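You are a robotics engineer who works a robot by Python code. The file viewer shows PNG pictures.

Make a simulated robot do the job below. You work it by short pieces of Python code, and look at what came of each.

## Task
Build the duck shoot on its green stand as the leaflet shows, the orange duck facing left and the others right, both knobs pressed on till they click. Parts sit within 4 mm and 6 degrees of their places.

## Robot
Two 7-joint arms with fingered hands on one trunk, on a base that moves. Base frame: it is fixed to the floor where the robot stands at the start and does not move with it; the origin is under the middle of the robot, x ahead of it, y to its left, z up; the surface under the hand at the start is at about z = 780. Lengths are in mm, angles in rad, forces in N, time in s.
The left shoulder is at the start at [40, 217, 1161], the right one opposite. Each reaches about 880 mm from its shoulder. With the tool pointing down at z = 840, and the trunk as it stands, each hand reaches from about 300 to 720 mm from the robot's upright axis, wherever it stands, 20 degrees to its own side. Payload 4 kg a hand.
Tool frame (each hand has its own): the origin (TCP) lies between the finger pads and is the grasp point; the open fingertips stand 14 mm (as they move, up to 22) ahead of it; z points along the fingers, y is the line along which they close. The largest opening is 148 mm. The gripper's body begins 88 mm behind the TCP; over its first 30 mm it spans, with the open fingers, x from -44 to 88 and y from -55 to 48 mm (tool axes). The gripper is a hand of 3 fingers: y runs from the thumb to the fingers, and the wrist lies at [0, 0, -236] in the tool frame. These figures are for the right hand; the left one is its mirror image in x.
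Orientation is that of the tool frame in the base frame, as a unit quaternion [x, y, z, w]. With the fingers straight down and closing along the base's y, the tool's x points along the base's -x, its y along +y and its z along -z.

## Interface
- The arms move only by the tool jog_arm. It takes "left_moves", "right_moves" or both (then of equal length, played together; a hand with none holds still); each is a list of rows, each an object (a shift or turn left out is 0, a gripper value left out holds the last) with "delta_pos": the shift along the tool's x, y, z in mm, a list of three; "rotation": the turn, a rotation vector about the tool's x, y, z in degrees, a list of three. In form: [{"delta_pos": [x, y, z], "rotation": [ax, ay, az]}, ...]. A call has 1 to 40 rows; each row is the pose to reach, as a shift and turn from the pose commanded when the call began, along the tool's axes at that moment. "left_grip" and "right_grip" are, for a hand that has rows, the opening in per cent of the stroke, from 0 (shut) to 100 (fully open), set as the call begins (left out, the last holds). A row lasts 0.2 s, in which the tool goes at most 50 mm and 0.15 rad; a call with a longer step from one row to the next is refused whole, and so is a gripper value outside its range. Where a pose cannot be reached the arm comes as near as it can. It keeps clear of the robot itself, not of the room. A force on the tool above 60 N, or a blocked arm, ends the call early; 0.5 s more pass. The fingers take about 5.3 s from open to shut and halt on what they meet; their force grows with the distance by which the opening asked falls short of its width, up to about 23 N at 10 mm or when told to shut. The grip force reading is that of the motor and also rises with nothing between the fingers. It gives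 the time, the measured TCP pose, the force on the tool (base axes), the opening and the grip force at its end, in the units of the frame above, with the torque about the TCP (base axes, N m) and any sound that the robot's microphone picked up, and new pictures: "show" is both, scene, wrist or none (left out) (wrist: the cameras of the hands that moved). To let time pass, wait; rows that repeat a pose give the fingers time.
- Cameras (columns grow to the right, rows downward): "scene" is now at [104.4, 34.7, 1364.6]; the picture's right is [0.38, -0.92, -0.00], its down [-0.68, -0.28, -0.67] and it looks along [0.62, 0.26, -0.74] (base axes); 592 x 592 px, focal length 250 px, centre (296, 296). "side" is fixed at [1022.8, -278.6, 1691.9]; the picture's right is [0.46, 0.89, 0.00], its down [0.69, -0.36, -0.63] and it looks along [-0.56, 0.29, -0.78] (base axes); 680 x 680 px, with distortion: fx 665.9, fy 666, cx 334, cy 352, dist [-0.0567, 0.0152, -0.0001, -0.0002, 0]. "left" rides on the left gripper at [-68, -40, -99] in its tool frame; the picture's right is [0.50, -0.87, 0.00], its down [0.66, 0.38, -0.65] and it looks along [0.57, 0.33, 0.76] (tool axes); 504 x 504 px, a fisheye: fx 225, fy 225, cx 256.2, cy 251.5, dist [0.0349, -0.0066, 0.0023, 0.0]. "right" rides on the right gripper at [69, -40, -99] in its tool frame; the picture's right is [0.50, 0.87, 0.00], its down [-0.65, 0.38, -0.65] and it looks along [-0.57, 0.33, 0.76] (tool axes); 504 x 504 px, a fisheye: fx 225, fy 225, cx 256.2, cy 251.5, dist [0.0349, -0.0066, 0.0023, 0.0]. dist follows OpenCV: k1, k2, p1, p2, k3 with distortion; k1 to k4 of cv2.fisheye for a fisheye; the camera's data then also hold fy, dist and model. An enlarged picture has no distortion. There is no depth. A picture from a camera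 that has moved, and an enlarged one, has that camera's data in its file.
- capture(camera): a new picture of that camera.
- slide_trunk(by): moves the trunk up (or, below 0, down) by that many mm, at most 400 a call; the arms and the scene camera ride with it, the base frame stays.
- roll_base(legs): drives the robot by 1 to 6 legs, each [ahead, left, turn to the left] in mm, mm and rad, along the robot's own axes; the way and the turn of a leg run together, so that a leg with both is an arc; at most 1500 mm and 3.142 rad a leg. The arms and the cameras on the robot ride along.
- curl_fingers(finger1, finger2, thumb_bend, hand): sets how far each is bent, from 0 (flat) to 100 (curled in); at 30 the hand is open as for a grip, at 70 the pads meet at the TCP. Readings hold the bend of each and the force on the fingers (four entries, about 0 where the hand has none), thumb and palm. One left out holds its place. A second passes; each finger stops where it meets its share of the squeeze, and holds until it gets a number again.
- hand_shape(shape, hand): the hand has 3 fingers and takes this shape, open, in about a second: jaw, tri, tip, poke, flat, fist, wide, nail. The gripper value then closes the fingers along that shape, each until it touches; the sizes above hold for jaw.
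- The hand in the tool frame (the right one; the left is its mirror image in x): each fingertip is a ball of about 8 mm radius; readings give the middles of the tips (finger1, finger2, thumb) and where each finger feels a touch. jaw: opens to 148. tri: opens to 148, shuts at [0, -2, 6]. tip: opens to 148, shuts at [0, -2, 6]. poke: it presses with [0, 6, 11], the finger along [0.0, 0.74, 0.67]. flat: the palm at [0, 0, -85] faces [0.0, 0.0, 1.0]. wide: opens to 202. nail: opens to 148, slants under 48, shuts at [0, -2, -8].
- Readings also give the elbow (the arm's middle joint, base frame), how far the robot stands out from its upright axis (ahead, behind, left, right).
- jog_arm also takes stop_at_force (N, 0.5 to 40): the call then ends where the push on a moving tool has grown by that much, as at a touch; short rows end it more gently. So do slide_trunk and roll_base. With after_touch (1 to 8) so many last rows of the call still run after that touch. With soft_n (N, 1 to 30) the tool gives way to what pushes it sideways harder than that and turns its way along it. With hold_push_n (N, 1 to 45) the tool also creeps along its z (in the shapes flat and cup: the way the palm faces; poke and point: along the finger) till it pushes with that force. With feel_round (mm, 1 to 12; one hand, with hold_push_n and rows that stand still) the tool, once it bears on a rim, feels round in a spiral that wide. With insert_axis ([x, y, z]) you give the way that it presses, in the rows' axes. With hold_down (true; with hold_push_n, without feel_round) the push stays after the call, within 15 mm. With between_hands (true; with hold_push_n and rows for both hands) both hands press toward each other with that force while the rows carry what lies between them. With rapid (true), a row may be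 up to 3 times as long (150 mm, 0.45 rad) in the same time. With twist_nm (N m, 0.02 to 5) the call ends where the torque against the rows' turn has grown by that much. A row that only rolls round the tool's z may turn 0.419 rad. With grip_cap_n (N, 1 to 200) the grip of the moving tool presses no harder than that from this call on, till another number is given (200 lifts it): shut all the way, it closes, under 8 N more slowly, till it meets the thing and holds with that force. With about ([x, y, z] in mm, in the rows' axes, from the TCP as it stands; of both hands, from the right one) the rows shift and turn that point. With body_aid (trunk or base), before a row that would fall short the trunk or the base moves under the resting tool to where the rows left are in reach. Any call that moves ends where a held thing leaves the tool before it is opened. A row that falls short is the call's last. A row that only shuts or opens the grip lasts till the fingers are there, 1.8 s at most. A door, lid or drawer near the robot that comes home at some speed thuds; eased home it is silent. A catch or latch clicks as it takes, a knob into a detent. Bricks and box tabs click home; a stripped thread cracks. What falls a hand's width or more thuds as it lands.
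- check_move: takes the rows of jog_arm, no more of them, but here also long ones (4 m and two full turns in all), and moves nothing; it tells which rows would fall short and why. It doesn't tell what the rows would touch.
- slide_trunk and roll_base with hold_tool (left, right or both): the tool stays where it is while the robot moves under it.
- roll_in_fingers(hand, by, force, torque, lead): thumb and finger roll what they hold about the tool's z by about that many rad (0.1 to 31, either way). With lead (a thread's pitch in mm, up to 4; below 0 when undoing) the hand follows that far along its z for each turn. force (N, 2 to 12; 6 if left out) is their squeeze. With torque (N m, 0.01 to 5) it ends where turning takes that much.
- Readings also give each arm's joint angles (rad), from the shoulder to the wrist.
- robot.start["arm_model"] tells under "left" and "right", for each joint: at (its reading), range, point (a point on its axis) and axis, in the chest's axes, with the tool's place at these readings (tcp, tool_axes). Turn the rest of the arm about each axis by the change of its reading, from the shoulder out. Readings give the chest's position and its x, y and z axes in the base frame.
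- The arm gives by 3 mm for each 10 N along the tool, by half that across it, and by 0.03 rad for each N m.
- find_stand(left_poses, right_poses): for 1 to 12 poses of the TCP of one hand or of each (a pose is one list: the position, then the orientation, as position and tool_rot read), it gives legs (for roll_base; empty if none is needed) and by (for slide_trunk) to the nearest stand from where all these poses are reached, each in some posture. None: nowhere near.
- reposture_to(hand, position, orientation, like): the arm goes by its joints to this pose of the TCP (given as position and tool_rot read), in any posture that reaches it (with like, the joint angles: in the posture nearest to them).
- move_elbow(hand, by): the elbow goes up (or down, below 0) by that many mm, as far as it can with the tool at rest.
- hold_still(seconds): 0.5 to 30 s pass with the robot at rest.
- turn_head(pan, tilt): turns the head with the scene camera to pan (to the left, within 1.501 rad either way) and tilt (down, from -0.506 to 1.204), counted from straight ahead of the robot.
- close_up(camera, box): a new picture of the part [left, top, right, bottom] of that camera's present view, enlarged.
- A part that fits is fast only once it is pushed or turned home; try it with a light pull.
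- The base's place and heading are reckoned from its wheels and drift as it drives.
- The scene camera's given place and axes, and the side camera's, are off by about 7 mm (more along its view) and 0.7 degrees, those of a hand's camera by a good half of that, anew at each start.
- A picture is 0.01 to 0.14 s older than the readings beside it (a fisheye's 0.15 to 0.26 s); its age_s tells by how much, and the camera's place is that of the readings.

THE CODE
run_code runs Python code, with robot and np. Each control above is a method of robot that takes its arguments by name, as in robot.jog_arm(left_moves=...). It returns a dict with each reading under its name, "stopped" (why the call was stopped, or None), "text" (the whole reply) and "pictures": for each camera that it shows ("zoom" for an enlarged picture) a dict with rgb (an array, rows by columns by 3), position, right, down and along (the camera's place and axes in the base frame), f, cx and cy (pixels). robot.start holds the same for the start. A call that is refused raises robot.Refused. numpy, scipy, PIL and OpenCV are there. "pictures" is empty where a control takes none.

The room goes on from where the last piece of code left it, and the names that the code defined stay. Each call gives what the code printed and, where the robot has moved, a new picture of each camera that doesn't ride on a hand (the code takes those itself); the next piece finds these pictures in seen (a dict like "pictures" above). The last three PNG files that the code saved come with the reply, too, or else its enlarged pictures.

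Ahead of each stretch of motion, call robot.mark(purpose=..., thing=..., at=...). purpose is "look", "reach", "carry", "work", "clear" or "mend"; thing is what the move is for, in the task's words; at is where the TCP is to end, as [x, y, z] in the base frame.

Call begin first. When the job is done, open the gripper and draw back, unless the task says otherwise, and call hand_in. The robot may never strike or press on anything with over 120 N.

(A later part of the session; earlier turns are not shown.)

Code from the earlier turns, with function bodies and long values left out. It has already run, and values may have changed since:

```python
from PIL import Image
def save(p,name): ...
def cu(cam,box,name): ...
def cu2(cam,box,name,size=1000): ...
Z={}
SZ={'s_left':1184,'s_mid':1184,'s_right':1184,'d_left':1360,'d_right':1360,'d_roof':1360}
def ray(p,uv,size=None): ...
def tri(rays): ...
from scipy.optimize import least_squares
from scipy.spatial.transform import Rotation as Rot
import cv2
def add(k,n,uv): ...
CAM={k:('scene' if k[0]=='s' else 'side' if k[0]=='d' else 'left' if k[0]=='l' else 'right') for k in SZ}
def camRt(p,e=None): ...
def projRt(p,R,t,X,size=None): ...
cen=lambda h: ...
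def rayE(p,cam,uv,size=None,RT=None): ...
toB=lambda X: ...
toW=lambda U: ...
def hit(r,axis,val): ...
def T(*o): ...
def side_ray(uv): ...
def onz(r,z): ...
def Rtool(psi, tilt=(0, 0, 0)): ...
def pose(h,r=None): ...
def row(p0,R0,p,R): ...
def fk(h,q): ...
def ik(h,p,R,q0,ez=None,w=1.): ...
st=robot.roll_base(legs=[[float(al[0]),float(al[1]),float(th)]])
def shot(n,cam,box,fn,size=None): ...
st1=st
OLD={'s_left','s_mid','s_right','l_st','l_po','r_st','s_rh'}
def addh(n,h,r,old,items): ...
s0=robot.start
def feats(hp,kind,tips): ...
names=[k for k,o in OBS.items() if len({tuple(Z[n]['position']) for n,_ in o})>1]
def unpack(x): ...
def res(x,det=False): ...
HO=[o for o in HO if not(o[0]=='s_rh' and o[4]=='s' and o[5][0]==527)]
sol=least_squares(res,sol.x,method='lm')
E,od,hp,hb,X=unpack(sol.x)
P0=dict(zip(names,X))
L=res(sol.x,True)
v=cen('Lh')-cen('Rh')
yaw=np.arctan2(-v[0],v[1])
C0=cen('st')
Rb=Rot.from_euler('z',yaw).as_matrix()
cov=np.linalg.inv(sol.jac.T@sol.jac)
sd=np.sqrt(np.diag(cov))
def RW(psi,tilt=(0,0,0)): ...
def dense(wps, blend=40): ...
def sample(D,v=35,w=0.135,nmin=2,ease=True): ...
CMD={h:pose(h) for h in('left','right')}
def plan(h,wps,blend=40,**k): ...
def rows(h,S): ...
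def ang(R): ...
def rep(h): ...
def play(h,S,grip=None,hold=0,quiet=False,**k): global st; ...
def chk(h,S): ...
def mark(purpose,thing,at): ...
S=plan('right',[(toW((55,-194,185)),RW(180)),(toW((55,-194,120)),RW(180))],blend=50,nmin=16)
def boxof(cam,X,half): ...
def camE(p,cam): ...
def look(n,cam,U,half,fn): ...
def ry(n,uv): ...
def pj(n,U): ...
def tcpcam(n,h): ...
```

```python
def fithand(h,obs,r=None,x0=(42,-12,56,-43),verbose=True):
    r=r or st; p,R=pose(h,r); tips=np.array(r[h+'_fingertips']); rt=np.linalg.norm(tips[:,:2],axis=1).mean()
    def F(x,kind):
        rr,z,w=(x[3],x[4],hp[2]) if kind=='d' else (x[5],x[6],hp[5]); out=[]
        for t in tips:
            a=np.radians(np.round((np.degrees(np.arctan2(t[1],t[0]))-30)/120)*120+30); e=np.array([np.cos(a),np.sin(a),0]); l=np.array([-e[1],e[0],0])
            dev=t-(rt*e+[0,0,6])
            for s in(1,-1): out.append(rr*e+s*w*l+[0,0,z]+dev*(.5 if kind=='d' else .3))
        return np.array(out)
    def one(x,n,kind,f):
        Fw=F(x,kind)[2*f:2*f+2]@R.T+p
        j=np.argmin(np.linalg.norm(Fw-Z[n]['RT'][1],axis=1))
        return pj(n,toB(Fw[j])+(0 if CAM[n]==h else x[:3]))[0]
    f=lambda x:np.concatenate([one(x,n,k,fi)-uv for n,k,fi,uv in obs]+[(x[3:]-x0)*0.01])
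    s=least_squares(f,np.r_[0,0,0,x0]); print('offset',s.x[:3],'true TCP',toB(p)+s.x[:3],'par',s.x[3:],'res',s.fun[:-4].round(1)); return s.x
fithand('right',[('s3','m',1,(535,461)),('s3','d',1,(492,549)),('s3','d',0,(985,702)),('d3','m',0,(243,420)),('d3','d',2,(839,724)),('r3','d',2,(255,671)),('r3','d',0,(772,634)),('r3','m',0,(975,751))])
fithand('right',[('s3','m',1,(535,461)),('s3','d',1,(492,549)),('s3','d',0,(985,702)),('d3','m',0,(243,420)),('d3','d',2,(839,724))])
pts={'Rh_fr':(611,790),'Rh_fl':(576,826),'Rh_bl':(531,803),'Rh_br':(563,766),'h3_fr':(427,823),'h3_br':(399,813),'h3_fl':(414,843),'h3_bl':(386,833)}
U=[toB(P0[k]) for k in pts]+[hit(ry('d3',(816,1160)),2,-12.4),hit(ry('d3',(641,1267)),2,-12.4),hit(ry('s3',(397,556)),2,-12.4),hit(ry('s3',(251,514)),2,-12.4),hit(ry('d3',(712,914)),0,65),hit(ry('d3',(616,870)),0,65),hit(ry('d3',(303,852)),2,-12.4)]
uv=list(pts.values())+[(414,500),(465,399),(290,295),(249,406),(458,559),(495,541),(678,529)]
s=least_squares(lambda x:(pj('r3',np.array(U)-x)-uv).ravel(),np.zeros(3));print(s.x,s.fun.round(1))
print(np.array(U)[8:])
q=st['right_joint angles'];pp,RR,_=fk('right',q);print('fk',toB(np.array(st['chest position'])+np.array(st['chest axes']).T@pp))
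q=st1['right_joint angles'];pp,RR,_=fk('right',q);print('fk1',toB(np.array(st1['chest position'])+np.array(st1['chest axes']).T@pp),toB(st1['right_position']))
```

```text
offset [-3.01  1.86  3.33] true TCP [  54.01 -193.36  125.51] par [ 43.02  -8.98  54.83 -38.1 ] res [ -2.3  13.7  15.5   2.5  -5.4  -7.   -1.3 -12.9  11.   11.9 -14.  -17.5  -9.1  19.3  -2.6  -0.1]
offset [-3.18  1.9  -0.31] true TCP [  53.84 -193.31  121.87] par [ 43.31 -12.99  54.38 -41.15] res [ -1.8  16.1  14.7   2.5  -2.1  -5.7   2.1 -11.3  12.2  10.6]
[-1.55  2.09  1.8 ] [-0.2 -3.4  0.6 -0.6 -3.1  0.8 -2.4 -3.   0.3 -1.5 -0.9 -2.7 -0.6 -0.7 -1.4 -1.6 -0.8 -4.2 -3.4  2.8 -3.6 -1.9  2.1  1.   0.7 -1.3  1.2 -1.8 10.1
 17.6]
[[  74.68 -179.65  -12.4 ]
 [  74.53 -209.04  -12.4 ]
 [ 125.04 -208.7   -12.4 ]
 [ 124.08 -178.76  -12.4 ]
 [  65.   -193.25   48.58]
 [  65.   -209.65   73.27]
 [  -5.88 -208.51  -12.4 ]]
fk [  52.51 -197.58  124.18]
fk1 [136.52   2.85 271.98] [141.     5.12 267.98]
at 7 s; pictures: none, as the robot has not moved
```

```python
def pnp(n,U,uv,rotw=1/3.,setit=True):
    R0,t0=camE(Z[n],CAM[n])
    def rt(x): return Rot.from_rotvec(Rb@x[3:]*1e-3).as_matrix()@R0,t0+Rb@x[:3]
    f=lambda x:np.r_[(projRt(Z[n],*rt(x),toW(U),SZ[n])-0.5-uv).ravel(),x[3:]*rotw]
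    s=least_squares(f,np.zeros(6),loss='soft_l1',f_scale=2)
    if setit: Z[n]['RT']=rt(s.x)
    print('pnp',n,s.x,'rms',np.sqrt(np.mean(s.fun[:-3]**2)).round(2)); return s.x
pnp('r3',np.array(U)[:-1],np.array(uv)[:-1])
p,R=pose('right'); pB=toB(p)
for nm,o in (('thumb d',(('r3',(255,671)),('d3',(839,724)))),('f1 m',(('r3',(975,751)),('d3',(243,420)))),('thumb m',(('r3',(18,748)),('d3',(940,694))))):
    X,e=T(*o); print(nm,X,e,R.T@(toW(X)-p))
fithand('right',[('s3','m',1,(535,461)),('s3','d',1,(492,549)),('s3','d',0,(985,702)),('d3','m',0,(243,420)),('d3','d',2,(839,724))],x0=(42,-12,56,-43))
def overlay(n,pts,fn,rad=None,segs=None,crop=None):
    im=np.array(Image.fromarray(Z[n]['rgb']).resize((SZ[n],SZ[n]),Image.LANCZOS))
    for X in pts:
        uv=pj(n,X)[0]; 
        if rad:
            R,t=Z[n]['RT']; d=toW(X)-t; d/=np.linalg.norm(d); a=np.cross(d,[0,0,1.]); a/=np.linalg.norm(a); b=np.cross(d,a)
            ring=[toB(toW(X)+rad*(np.cos(q)*a+np.sin(q)*b)) for q in np.linspace(0,6.283,40)]
            cv2.polylines(im,[np.round(pj(n,np.array(ring))*8).astype(np.int32)],True,(255,255,0),1,cv2.LINE_AA,3)
        cv2.circle(im,(int(round(uv[0])),int(round(uv[1]))),3,(255,0,255),-1)
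    for a,b in (segs or []):
        cv2.polylines(im,[np.round(pj(n,np.array([a,b]))*8).astype(np.int32)],False,(255,255,0),1,cv2.LINE_AA,3)
    Image.fromarray(im).save(fn)
tips=[toB(R@np.array(t)+p) for t in st['right_fingertips']]
for n,fn in(('s3','a.png'),('d3','b.png'),('r3','c.png')): overlay(n,tips,fn,rad=8)
```

```text
pnp r3 [-2.28  1.74  0.98  2.17 -4.53  0.03] rms 1.66
thumb d [  95.49 -202.01  136.18] [0.1 0.1] [  6.79 -38.49 -13.94]
f1 m [  33.38 -244.53  160.03] [0.21 0.21] [ 49.39  23.56 -37.8 ]
thumb m [ 111.67 -201.53  161.94] [0.23 0.23] [  6.34 -54.7  -39.68]
offset [-3.18  1.9  -0.31] true TCP [  53.84 -193.31  121.87] par [ 43.31 -12.99  54.38 -41.15] res [ -1.8  16.1  14.7   2.5  -2.1  -5.7   2.1 -11.3  12.2  10.6]
at 7 s; pictures: a.png, b.png, c.png
```

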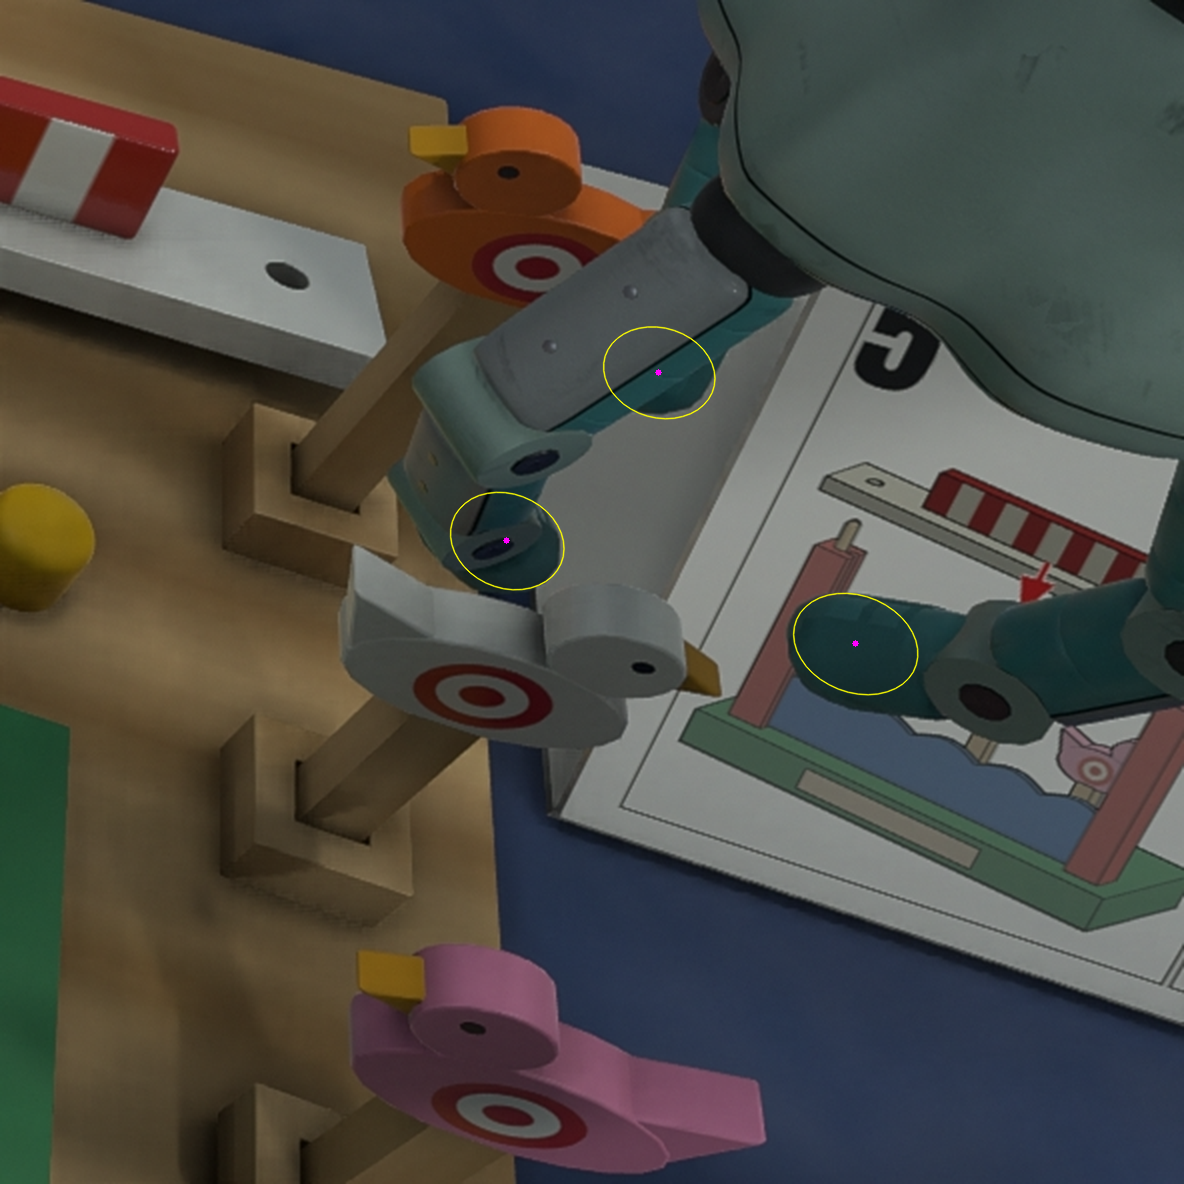

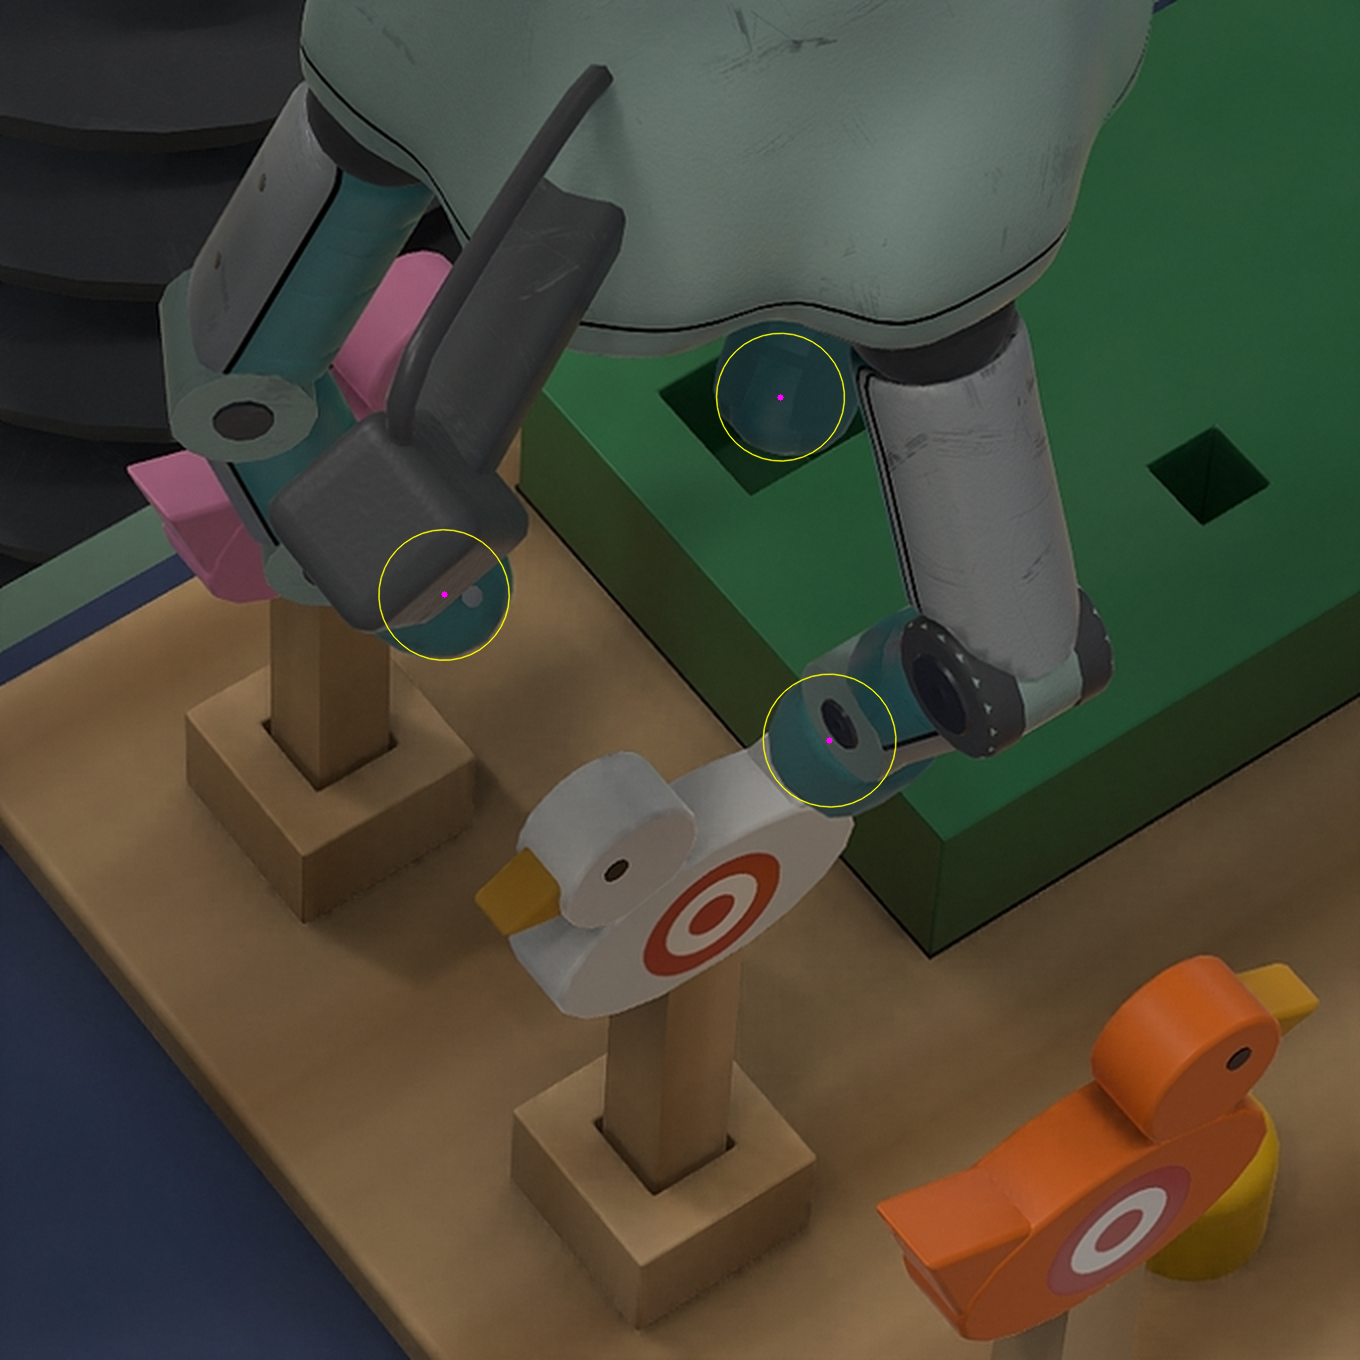

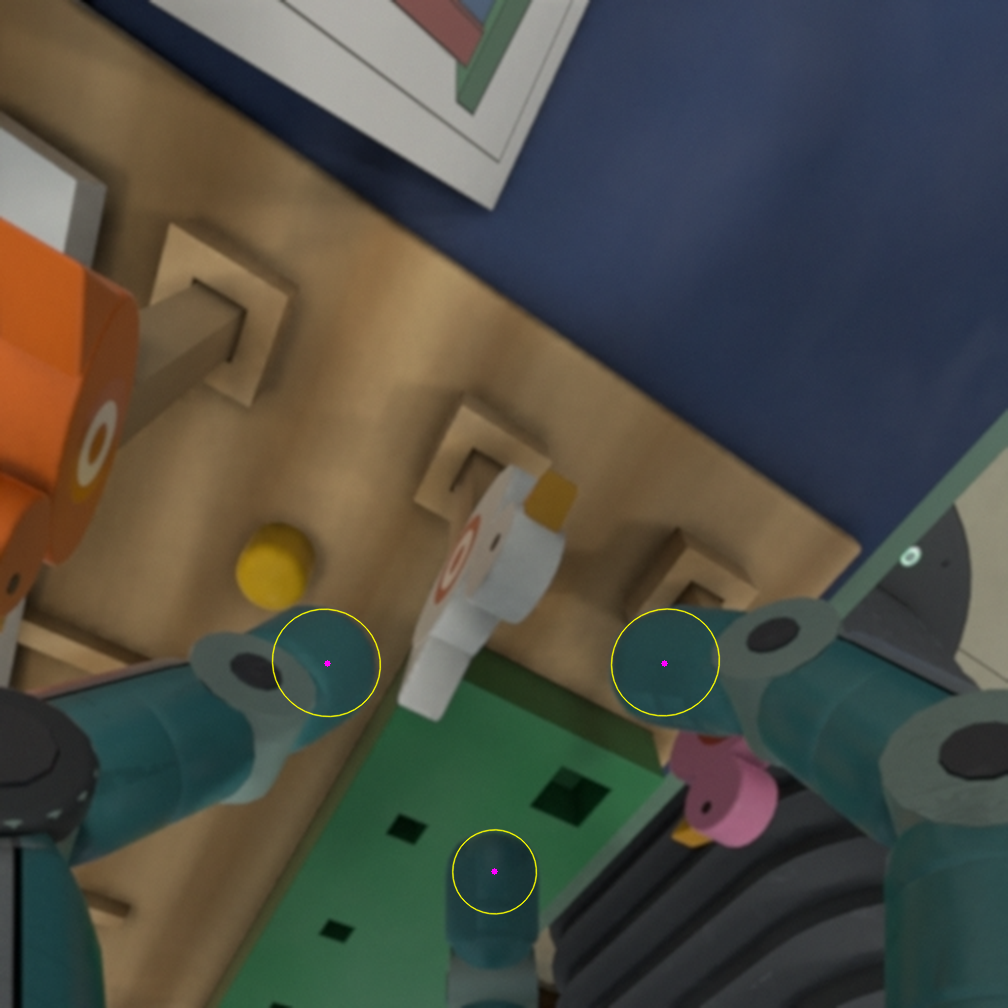

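```python
CMD['right']=(toW((56.5,-194.6,122)),CMD['right'][1])
mark('reach','white duck',toW((55,-193.7,56)))
play('right',plan('right',[(toW((55,-193.7,56)),RW(180))],v=22),grip=24)
play('right',[CMD['right']],grip=0)
look('s4','scene',(55,-194,40),45,'a.png'); look('d4','side',(55,-194,40),55,'b.png'); look('r4','right',(55,-194,40),90,'c.png')
```

```text
right t 8.2 stopped None | B [  53.04 -194.09   55.78] psi,tilt [179.96  -0.09  -0.08] | cmd [  55.  -193.7   56. ] [180.   0.   0.]
  F [-0.22 -0.17 -0.2 ] T [-0.01  0.    0.01] w 36.0 gf 0.0 ff [0.0, 0.1, 0.0, 0.0, 0.0, 0.0] bend [60.0, 60.0, 60.0]
  tips [[22.3, 13.3, 5.5], [-22.2, 12.4, 5.5], [0.3, -26.1, 5.8]] q [1.553, 0.763, -1.707, 2.053, -2.19, 1.738, 0.761] chest [120.9, 149.4, 1160.3]
   right joints allow a turn about the tool's z of [2.793, -3.84]
right t 10.1 stopped None | B [  53.52 -194.25   55.38] psi,tilt [179.96  -0.1   -0.24] | cmd [  55.  -193.7   56. ] [180.   0.   0.]
  F [ 0.54 -0.47 -0.6 ] T [-0.   -0.03  0.  ] w 14.1 gf 23.6 ff [20.0, 20.3, 0.0, 0.0, 22.6, 0.0] bend [71.0, 71.0, 65.0]
  tips [[6.7, 6.4, 2.9], [-4.6, 4.7, 4.3], [0.7, -16.1, 5.6]] q [1.552, 0.763, -1.707, 2.053, -2.192, 1.737, 0.761] chest [121.0, 149.4, 1160.3]
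   left_mean force [-0.23, 0.2, 0.06]
   right_mean force [0.07, 0.24, 0.2]
   right_touch [[3.4, 3.0, 3.8], [-2.6, 3.4, 4.1], [-0.1, -11.3, 4.8]]
   right joints allow a turn about the tool's z of [2.793, -3.84]
at 10 s; pictures: scene, side, a.png, b.png, c.png
```

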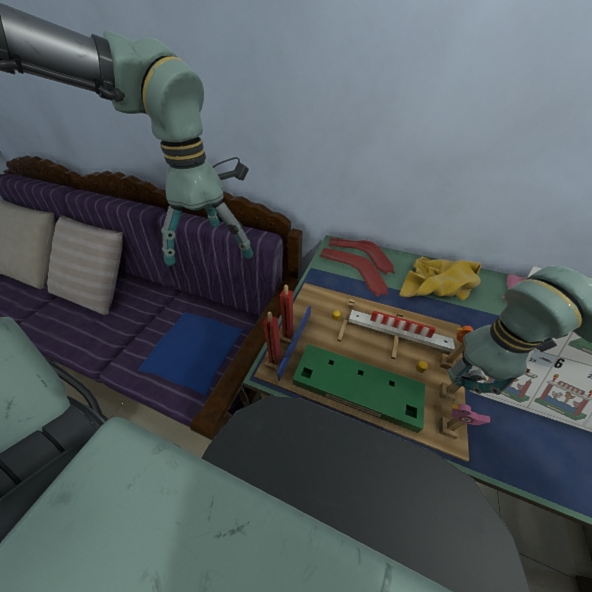

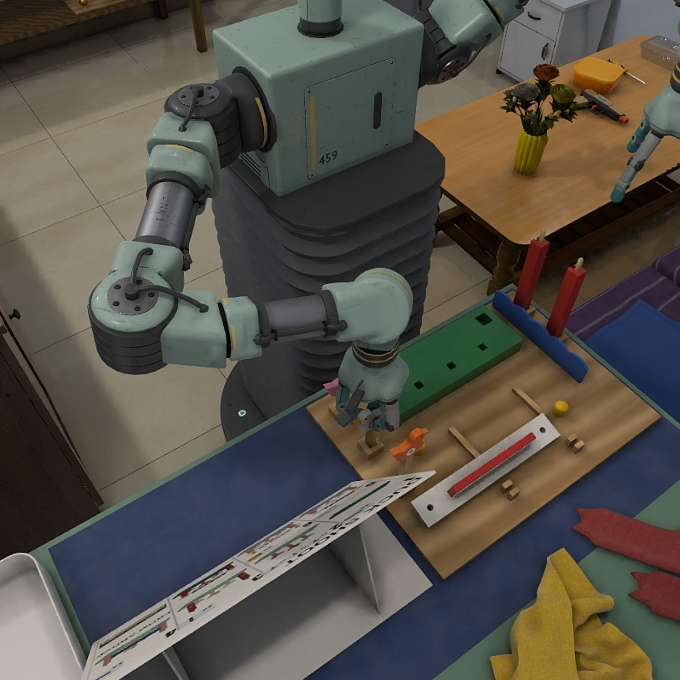

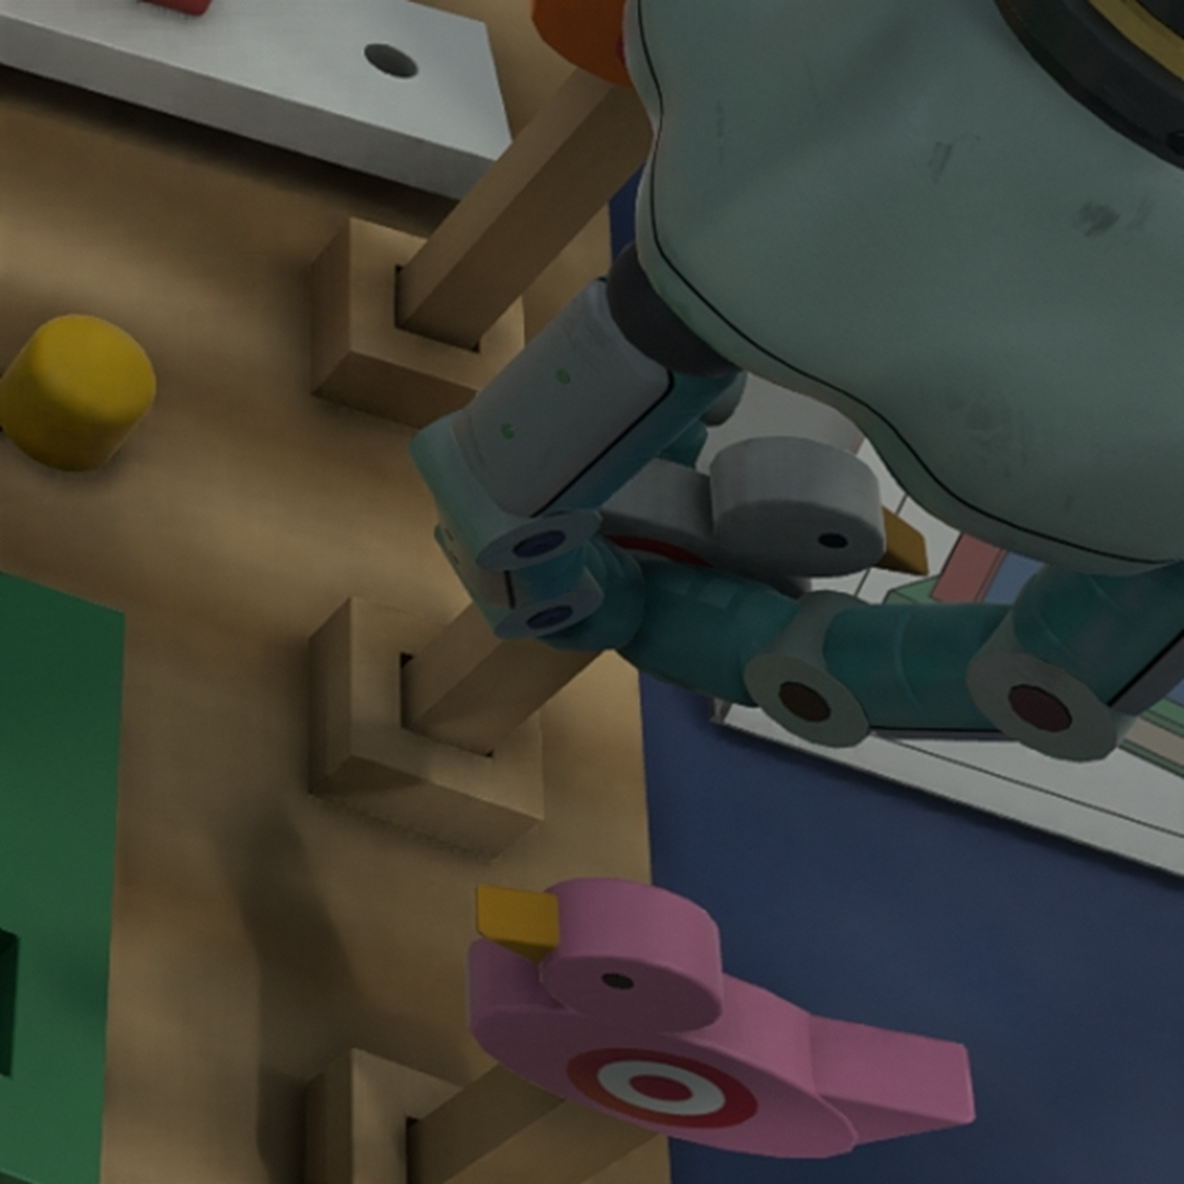

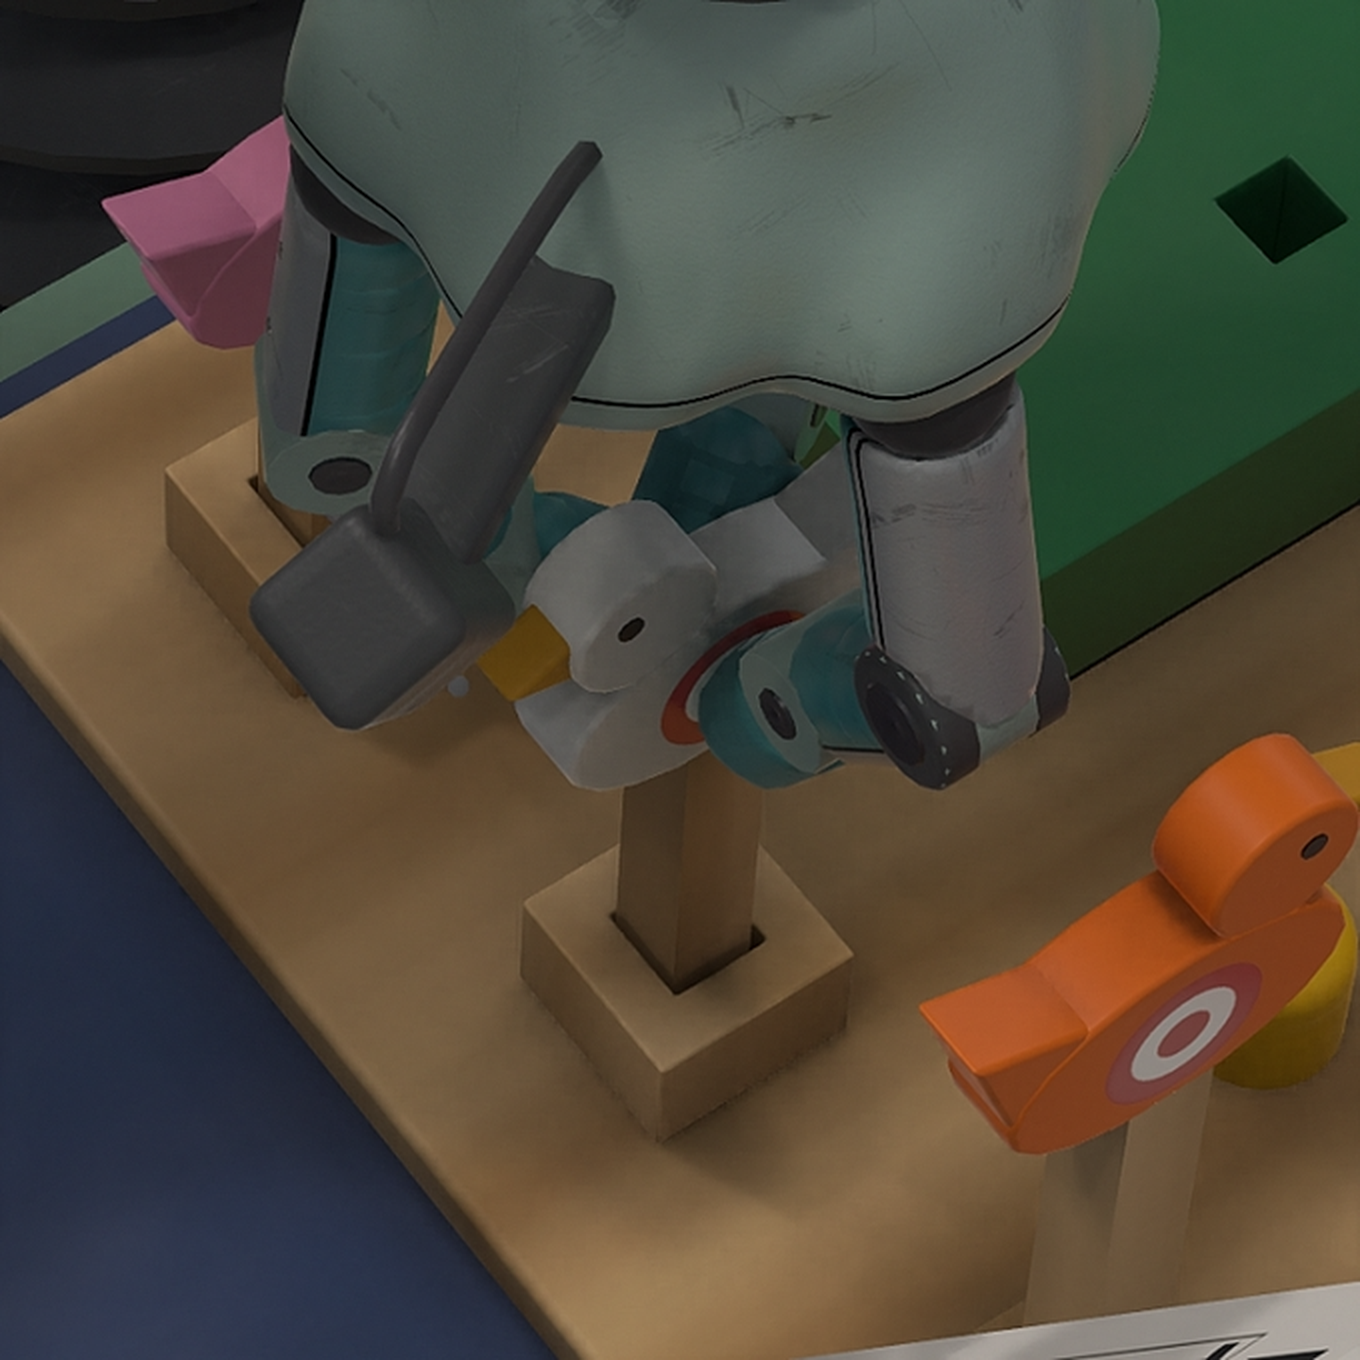

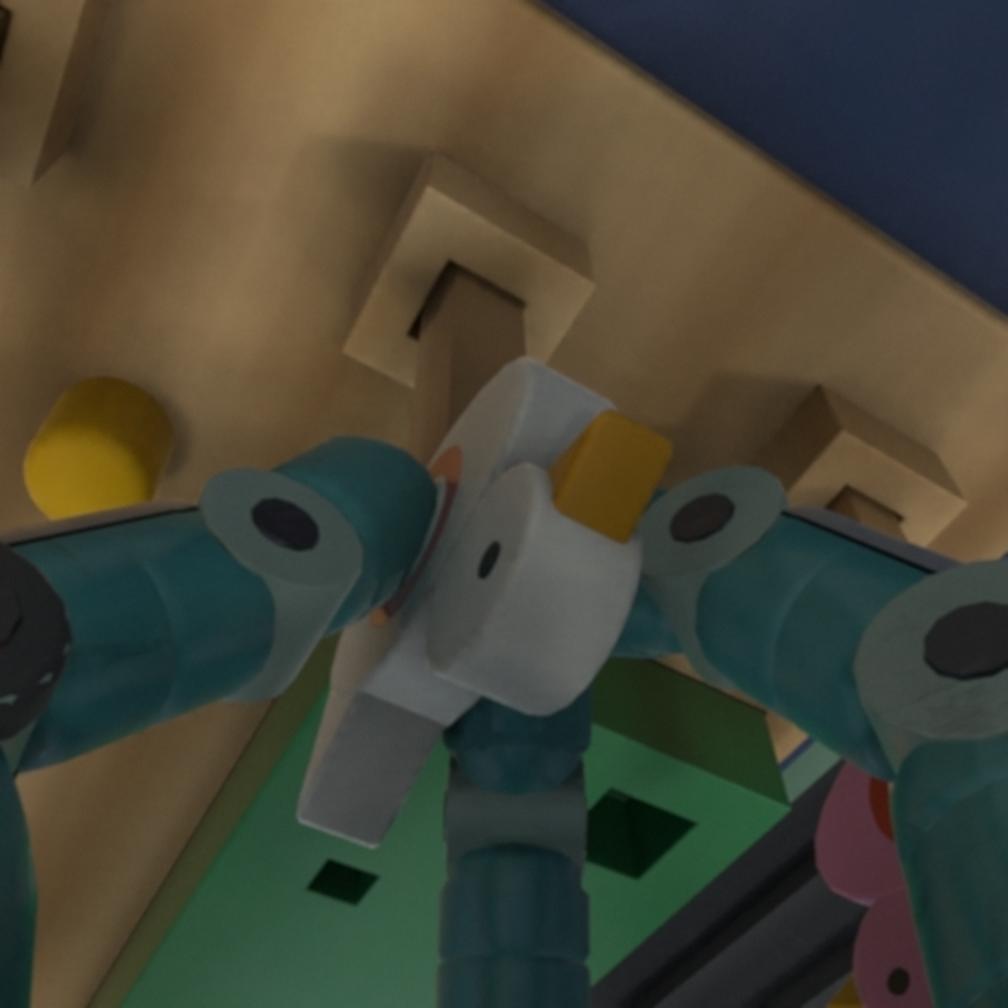

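```python
CMD['right']=(toW((54,-194,55.7)),CMD['right'][1])
mark('carry','white duck',toW((15,69.5,63)))
S=plan('right',[(toW((54.5,-194,76)),RW(180))],v=8,ease=False)
S+=sample(dense([S[-1],(toW((54,-194,115)),RW(180)),(toW((17,69.5,115)),RW(180)),(toW((17,69.5,94)),RW(180))],blend=[22,15]),v=32)
play('right',S)
look('s5','scene',(22,69,30),45,'a.png'); look('d5','side',(22,69,30),55,'b.png'); look('r5','right',(22,69,30),70,'c.png')
```

```text
right t 13.6 stopped None | B [19.14 69.8  93.38] psi,tilt [179.96  -0.09  -0.08] | cmd [17.  69.5 94. ] [180.   0.   0.]
  F [ 0.02 -0.61 -0.4 ] T [0.03 0.02 0.02] w 14.1 gf 22.9 ff [0.0, 0.1, 0.0, 0.0, 22.1, 0.0] bend [71.0, 71.0, 65.0]
  tips [[5.2, 5.4, 3.4], [-4.6, 4.7, 4.3], [0.7, -16.1, 5.6]] q [1.58, 0.056, -1.607, 1.789, -2.166, 1.861, 1.143] chest [121.8, 152.6, 1161.0]
   right_touch [None, None, [0.1, -12.4, 5.0]]
   right joints allow a turn about the tool's z of [2.269, -4.189]
at 14 s; pictures: scene, side, a.png, b.png, c.png
```

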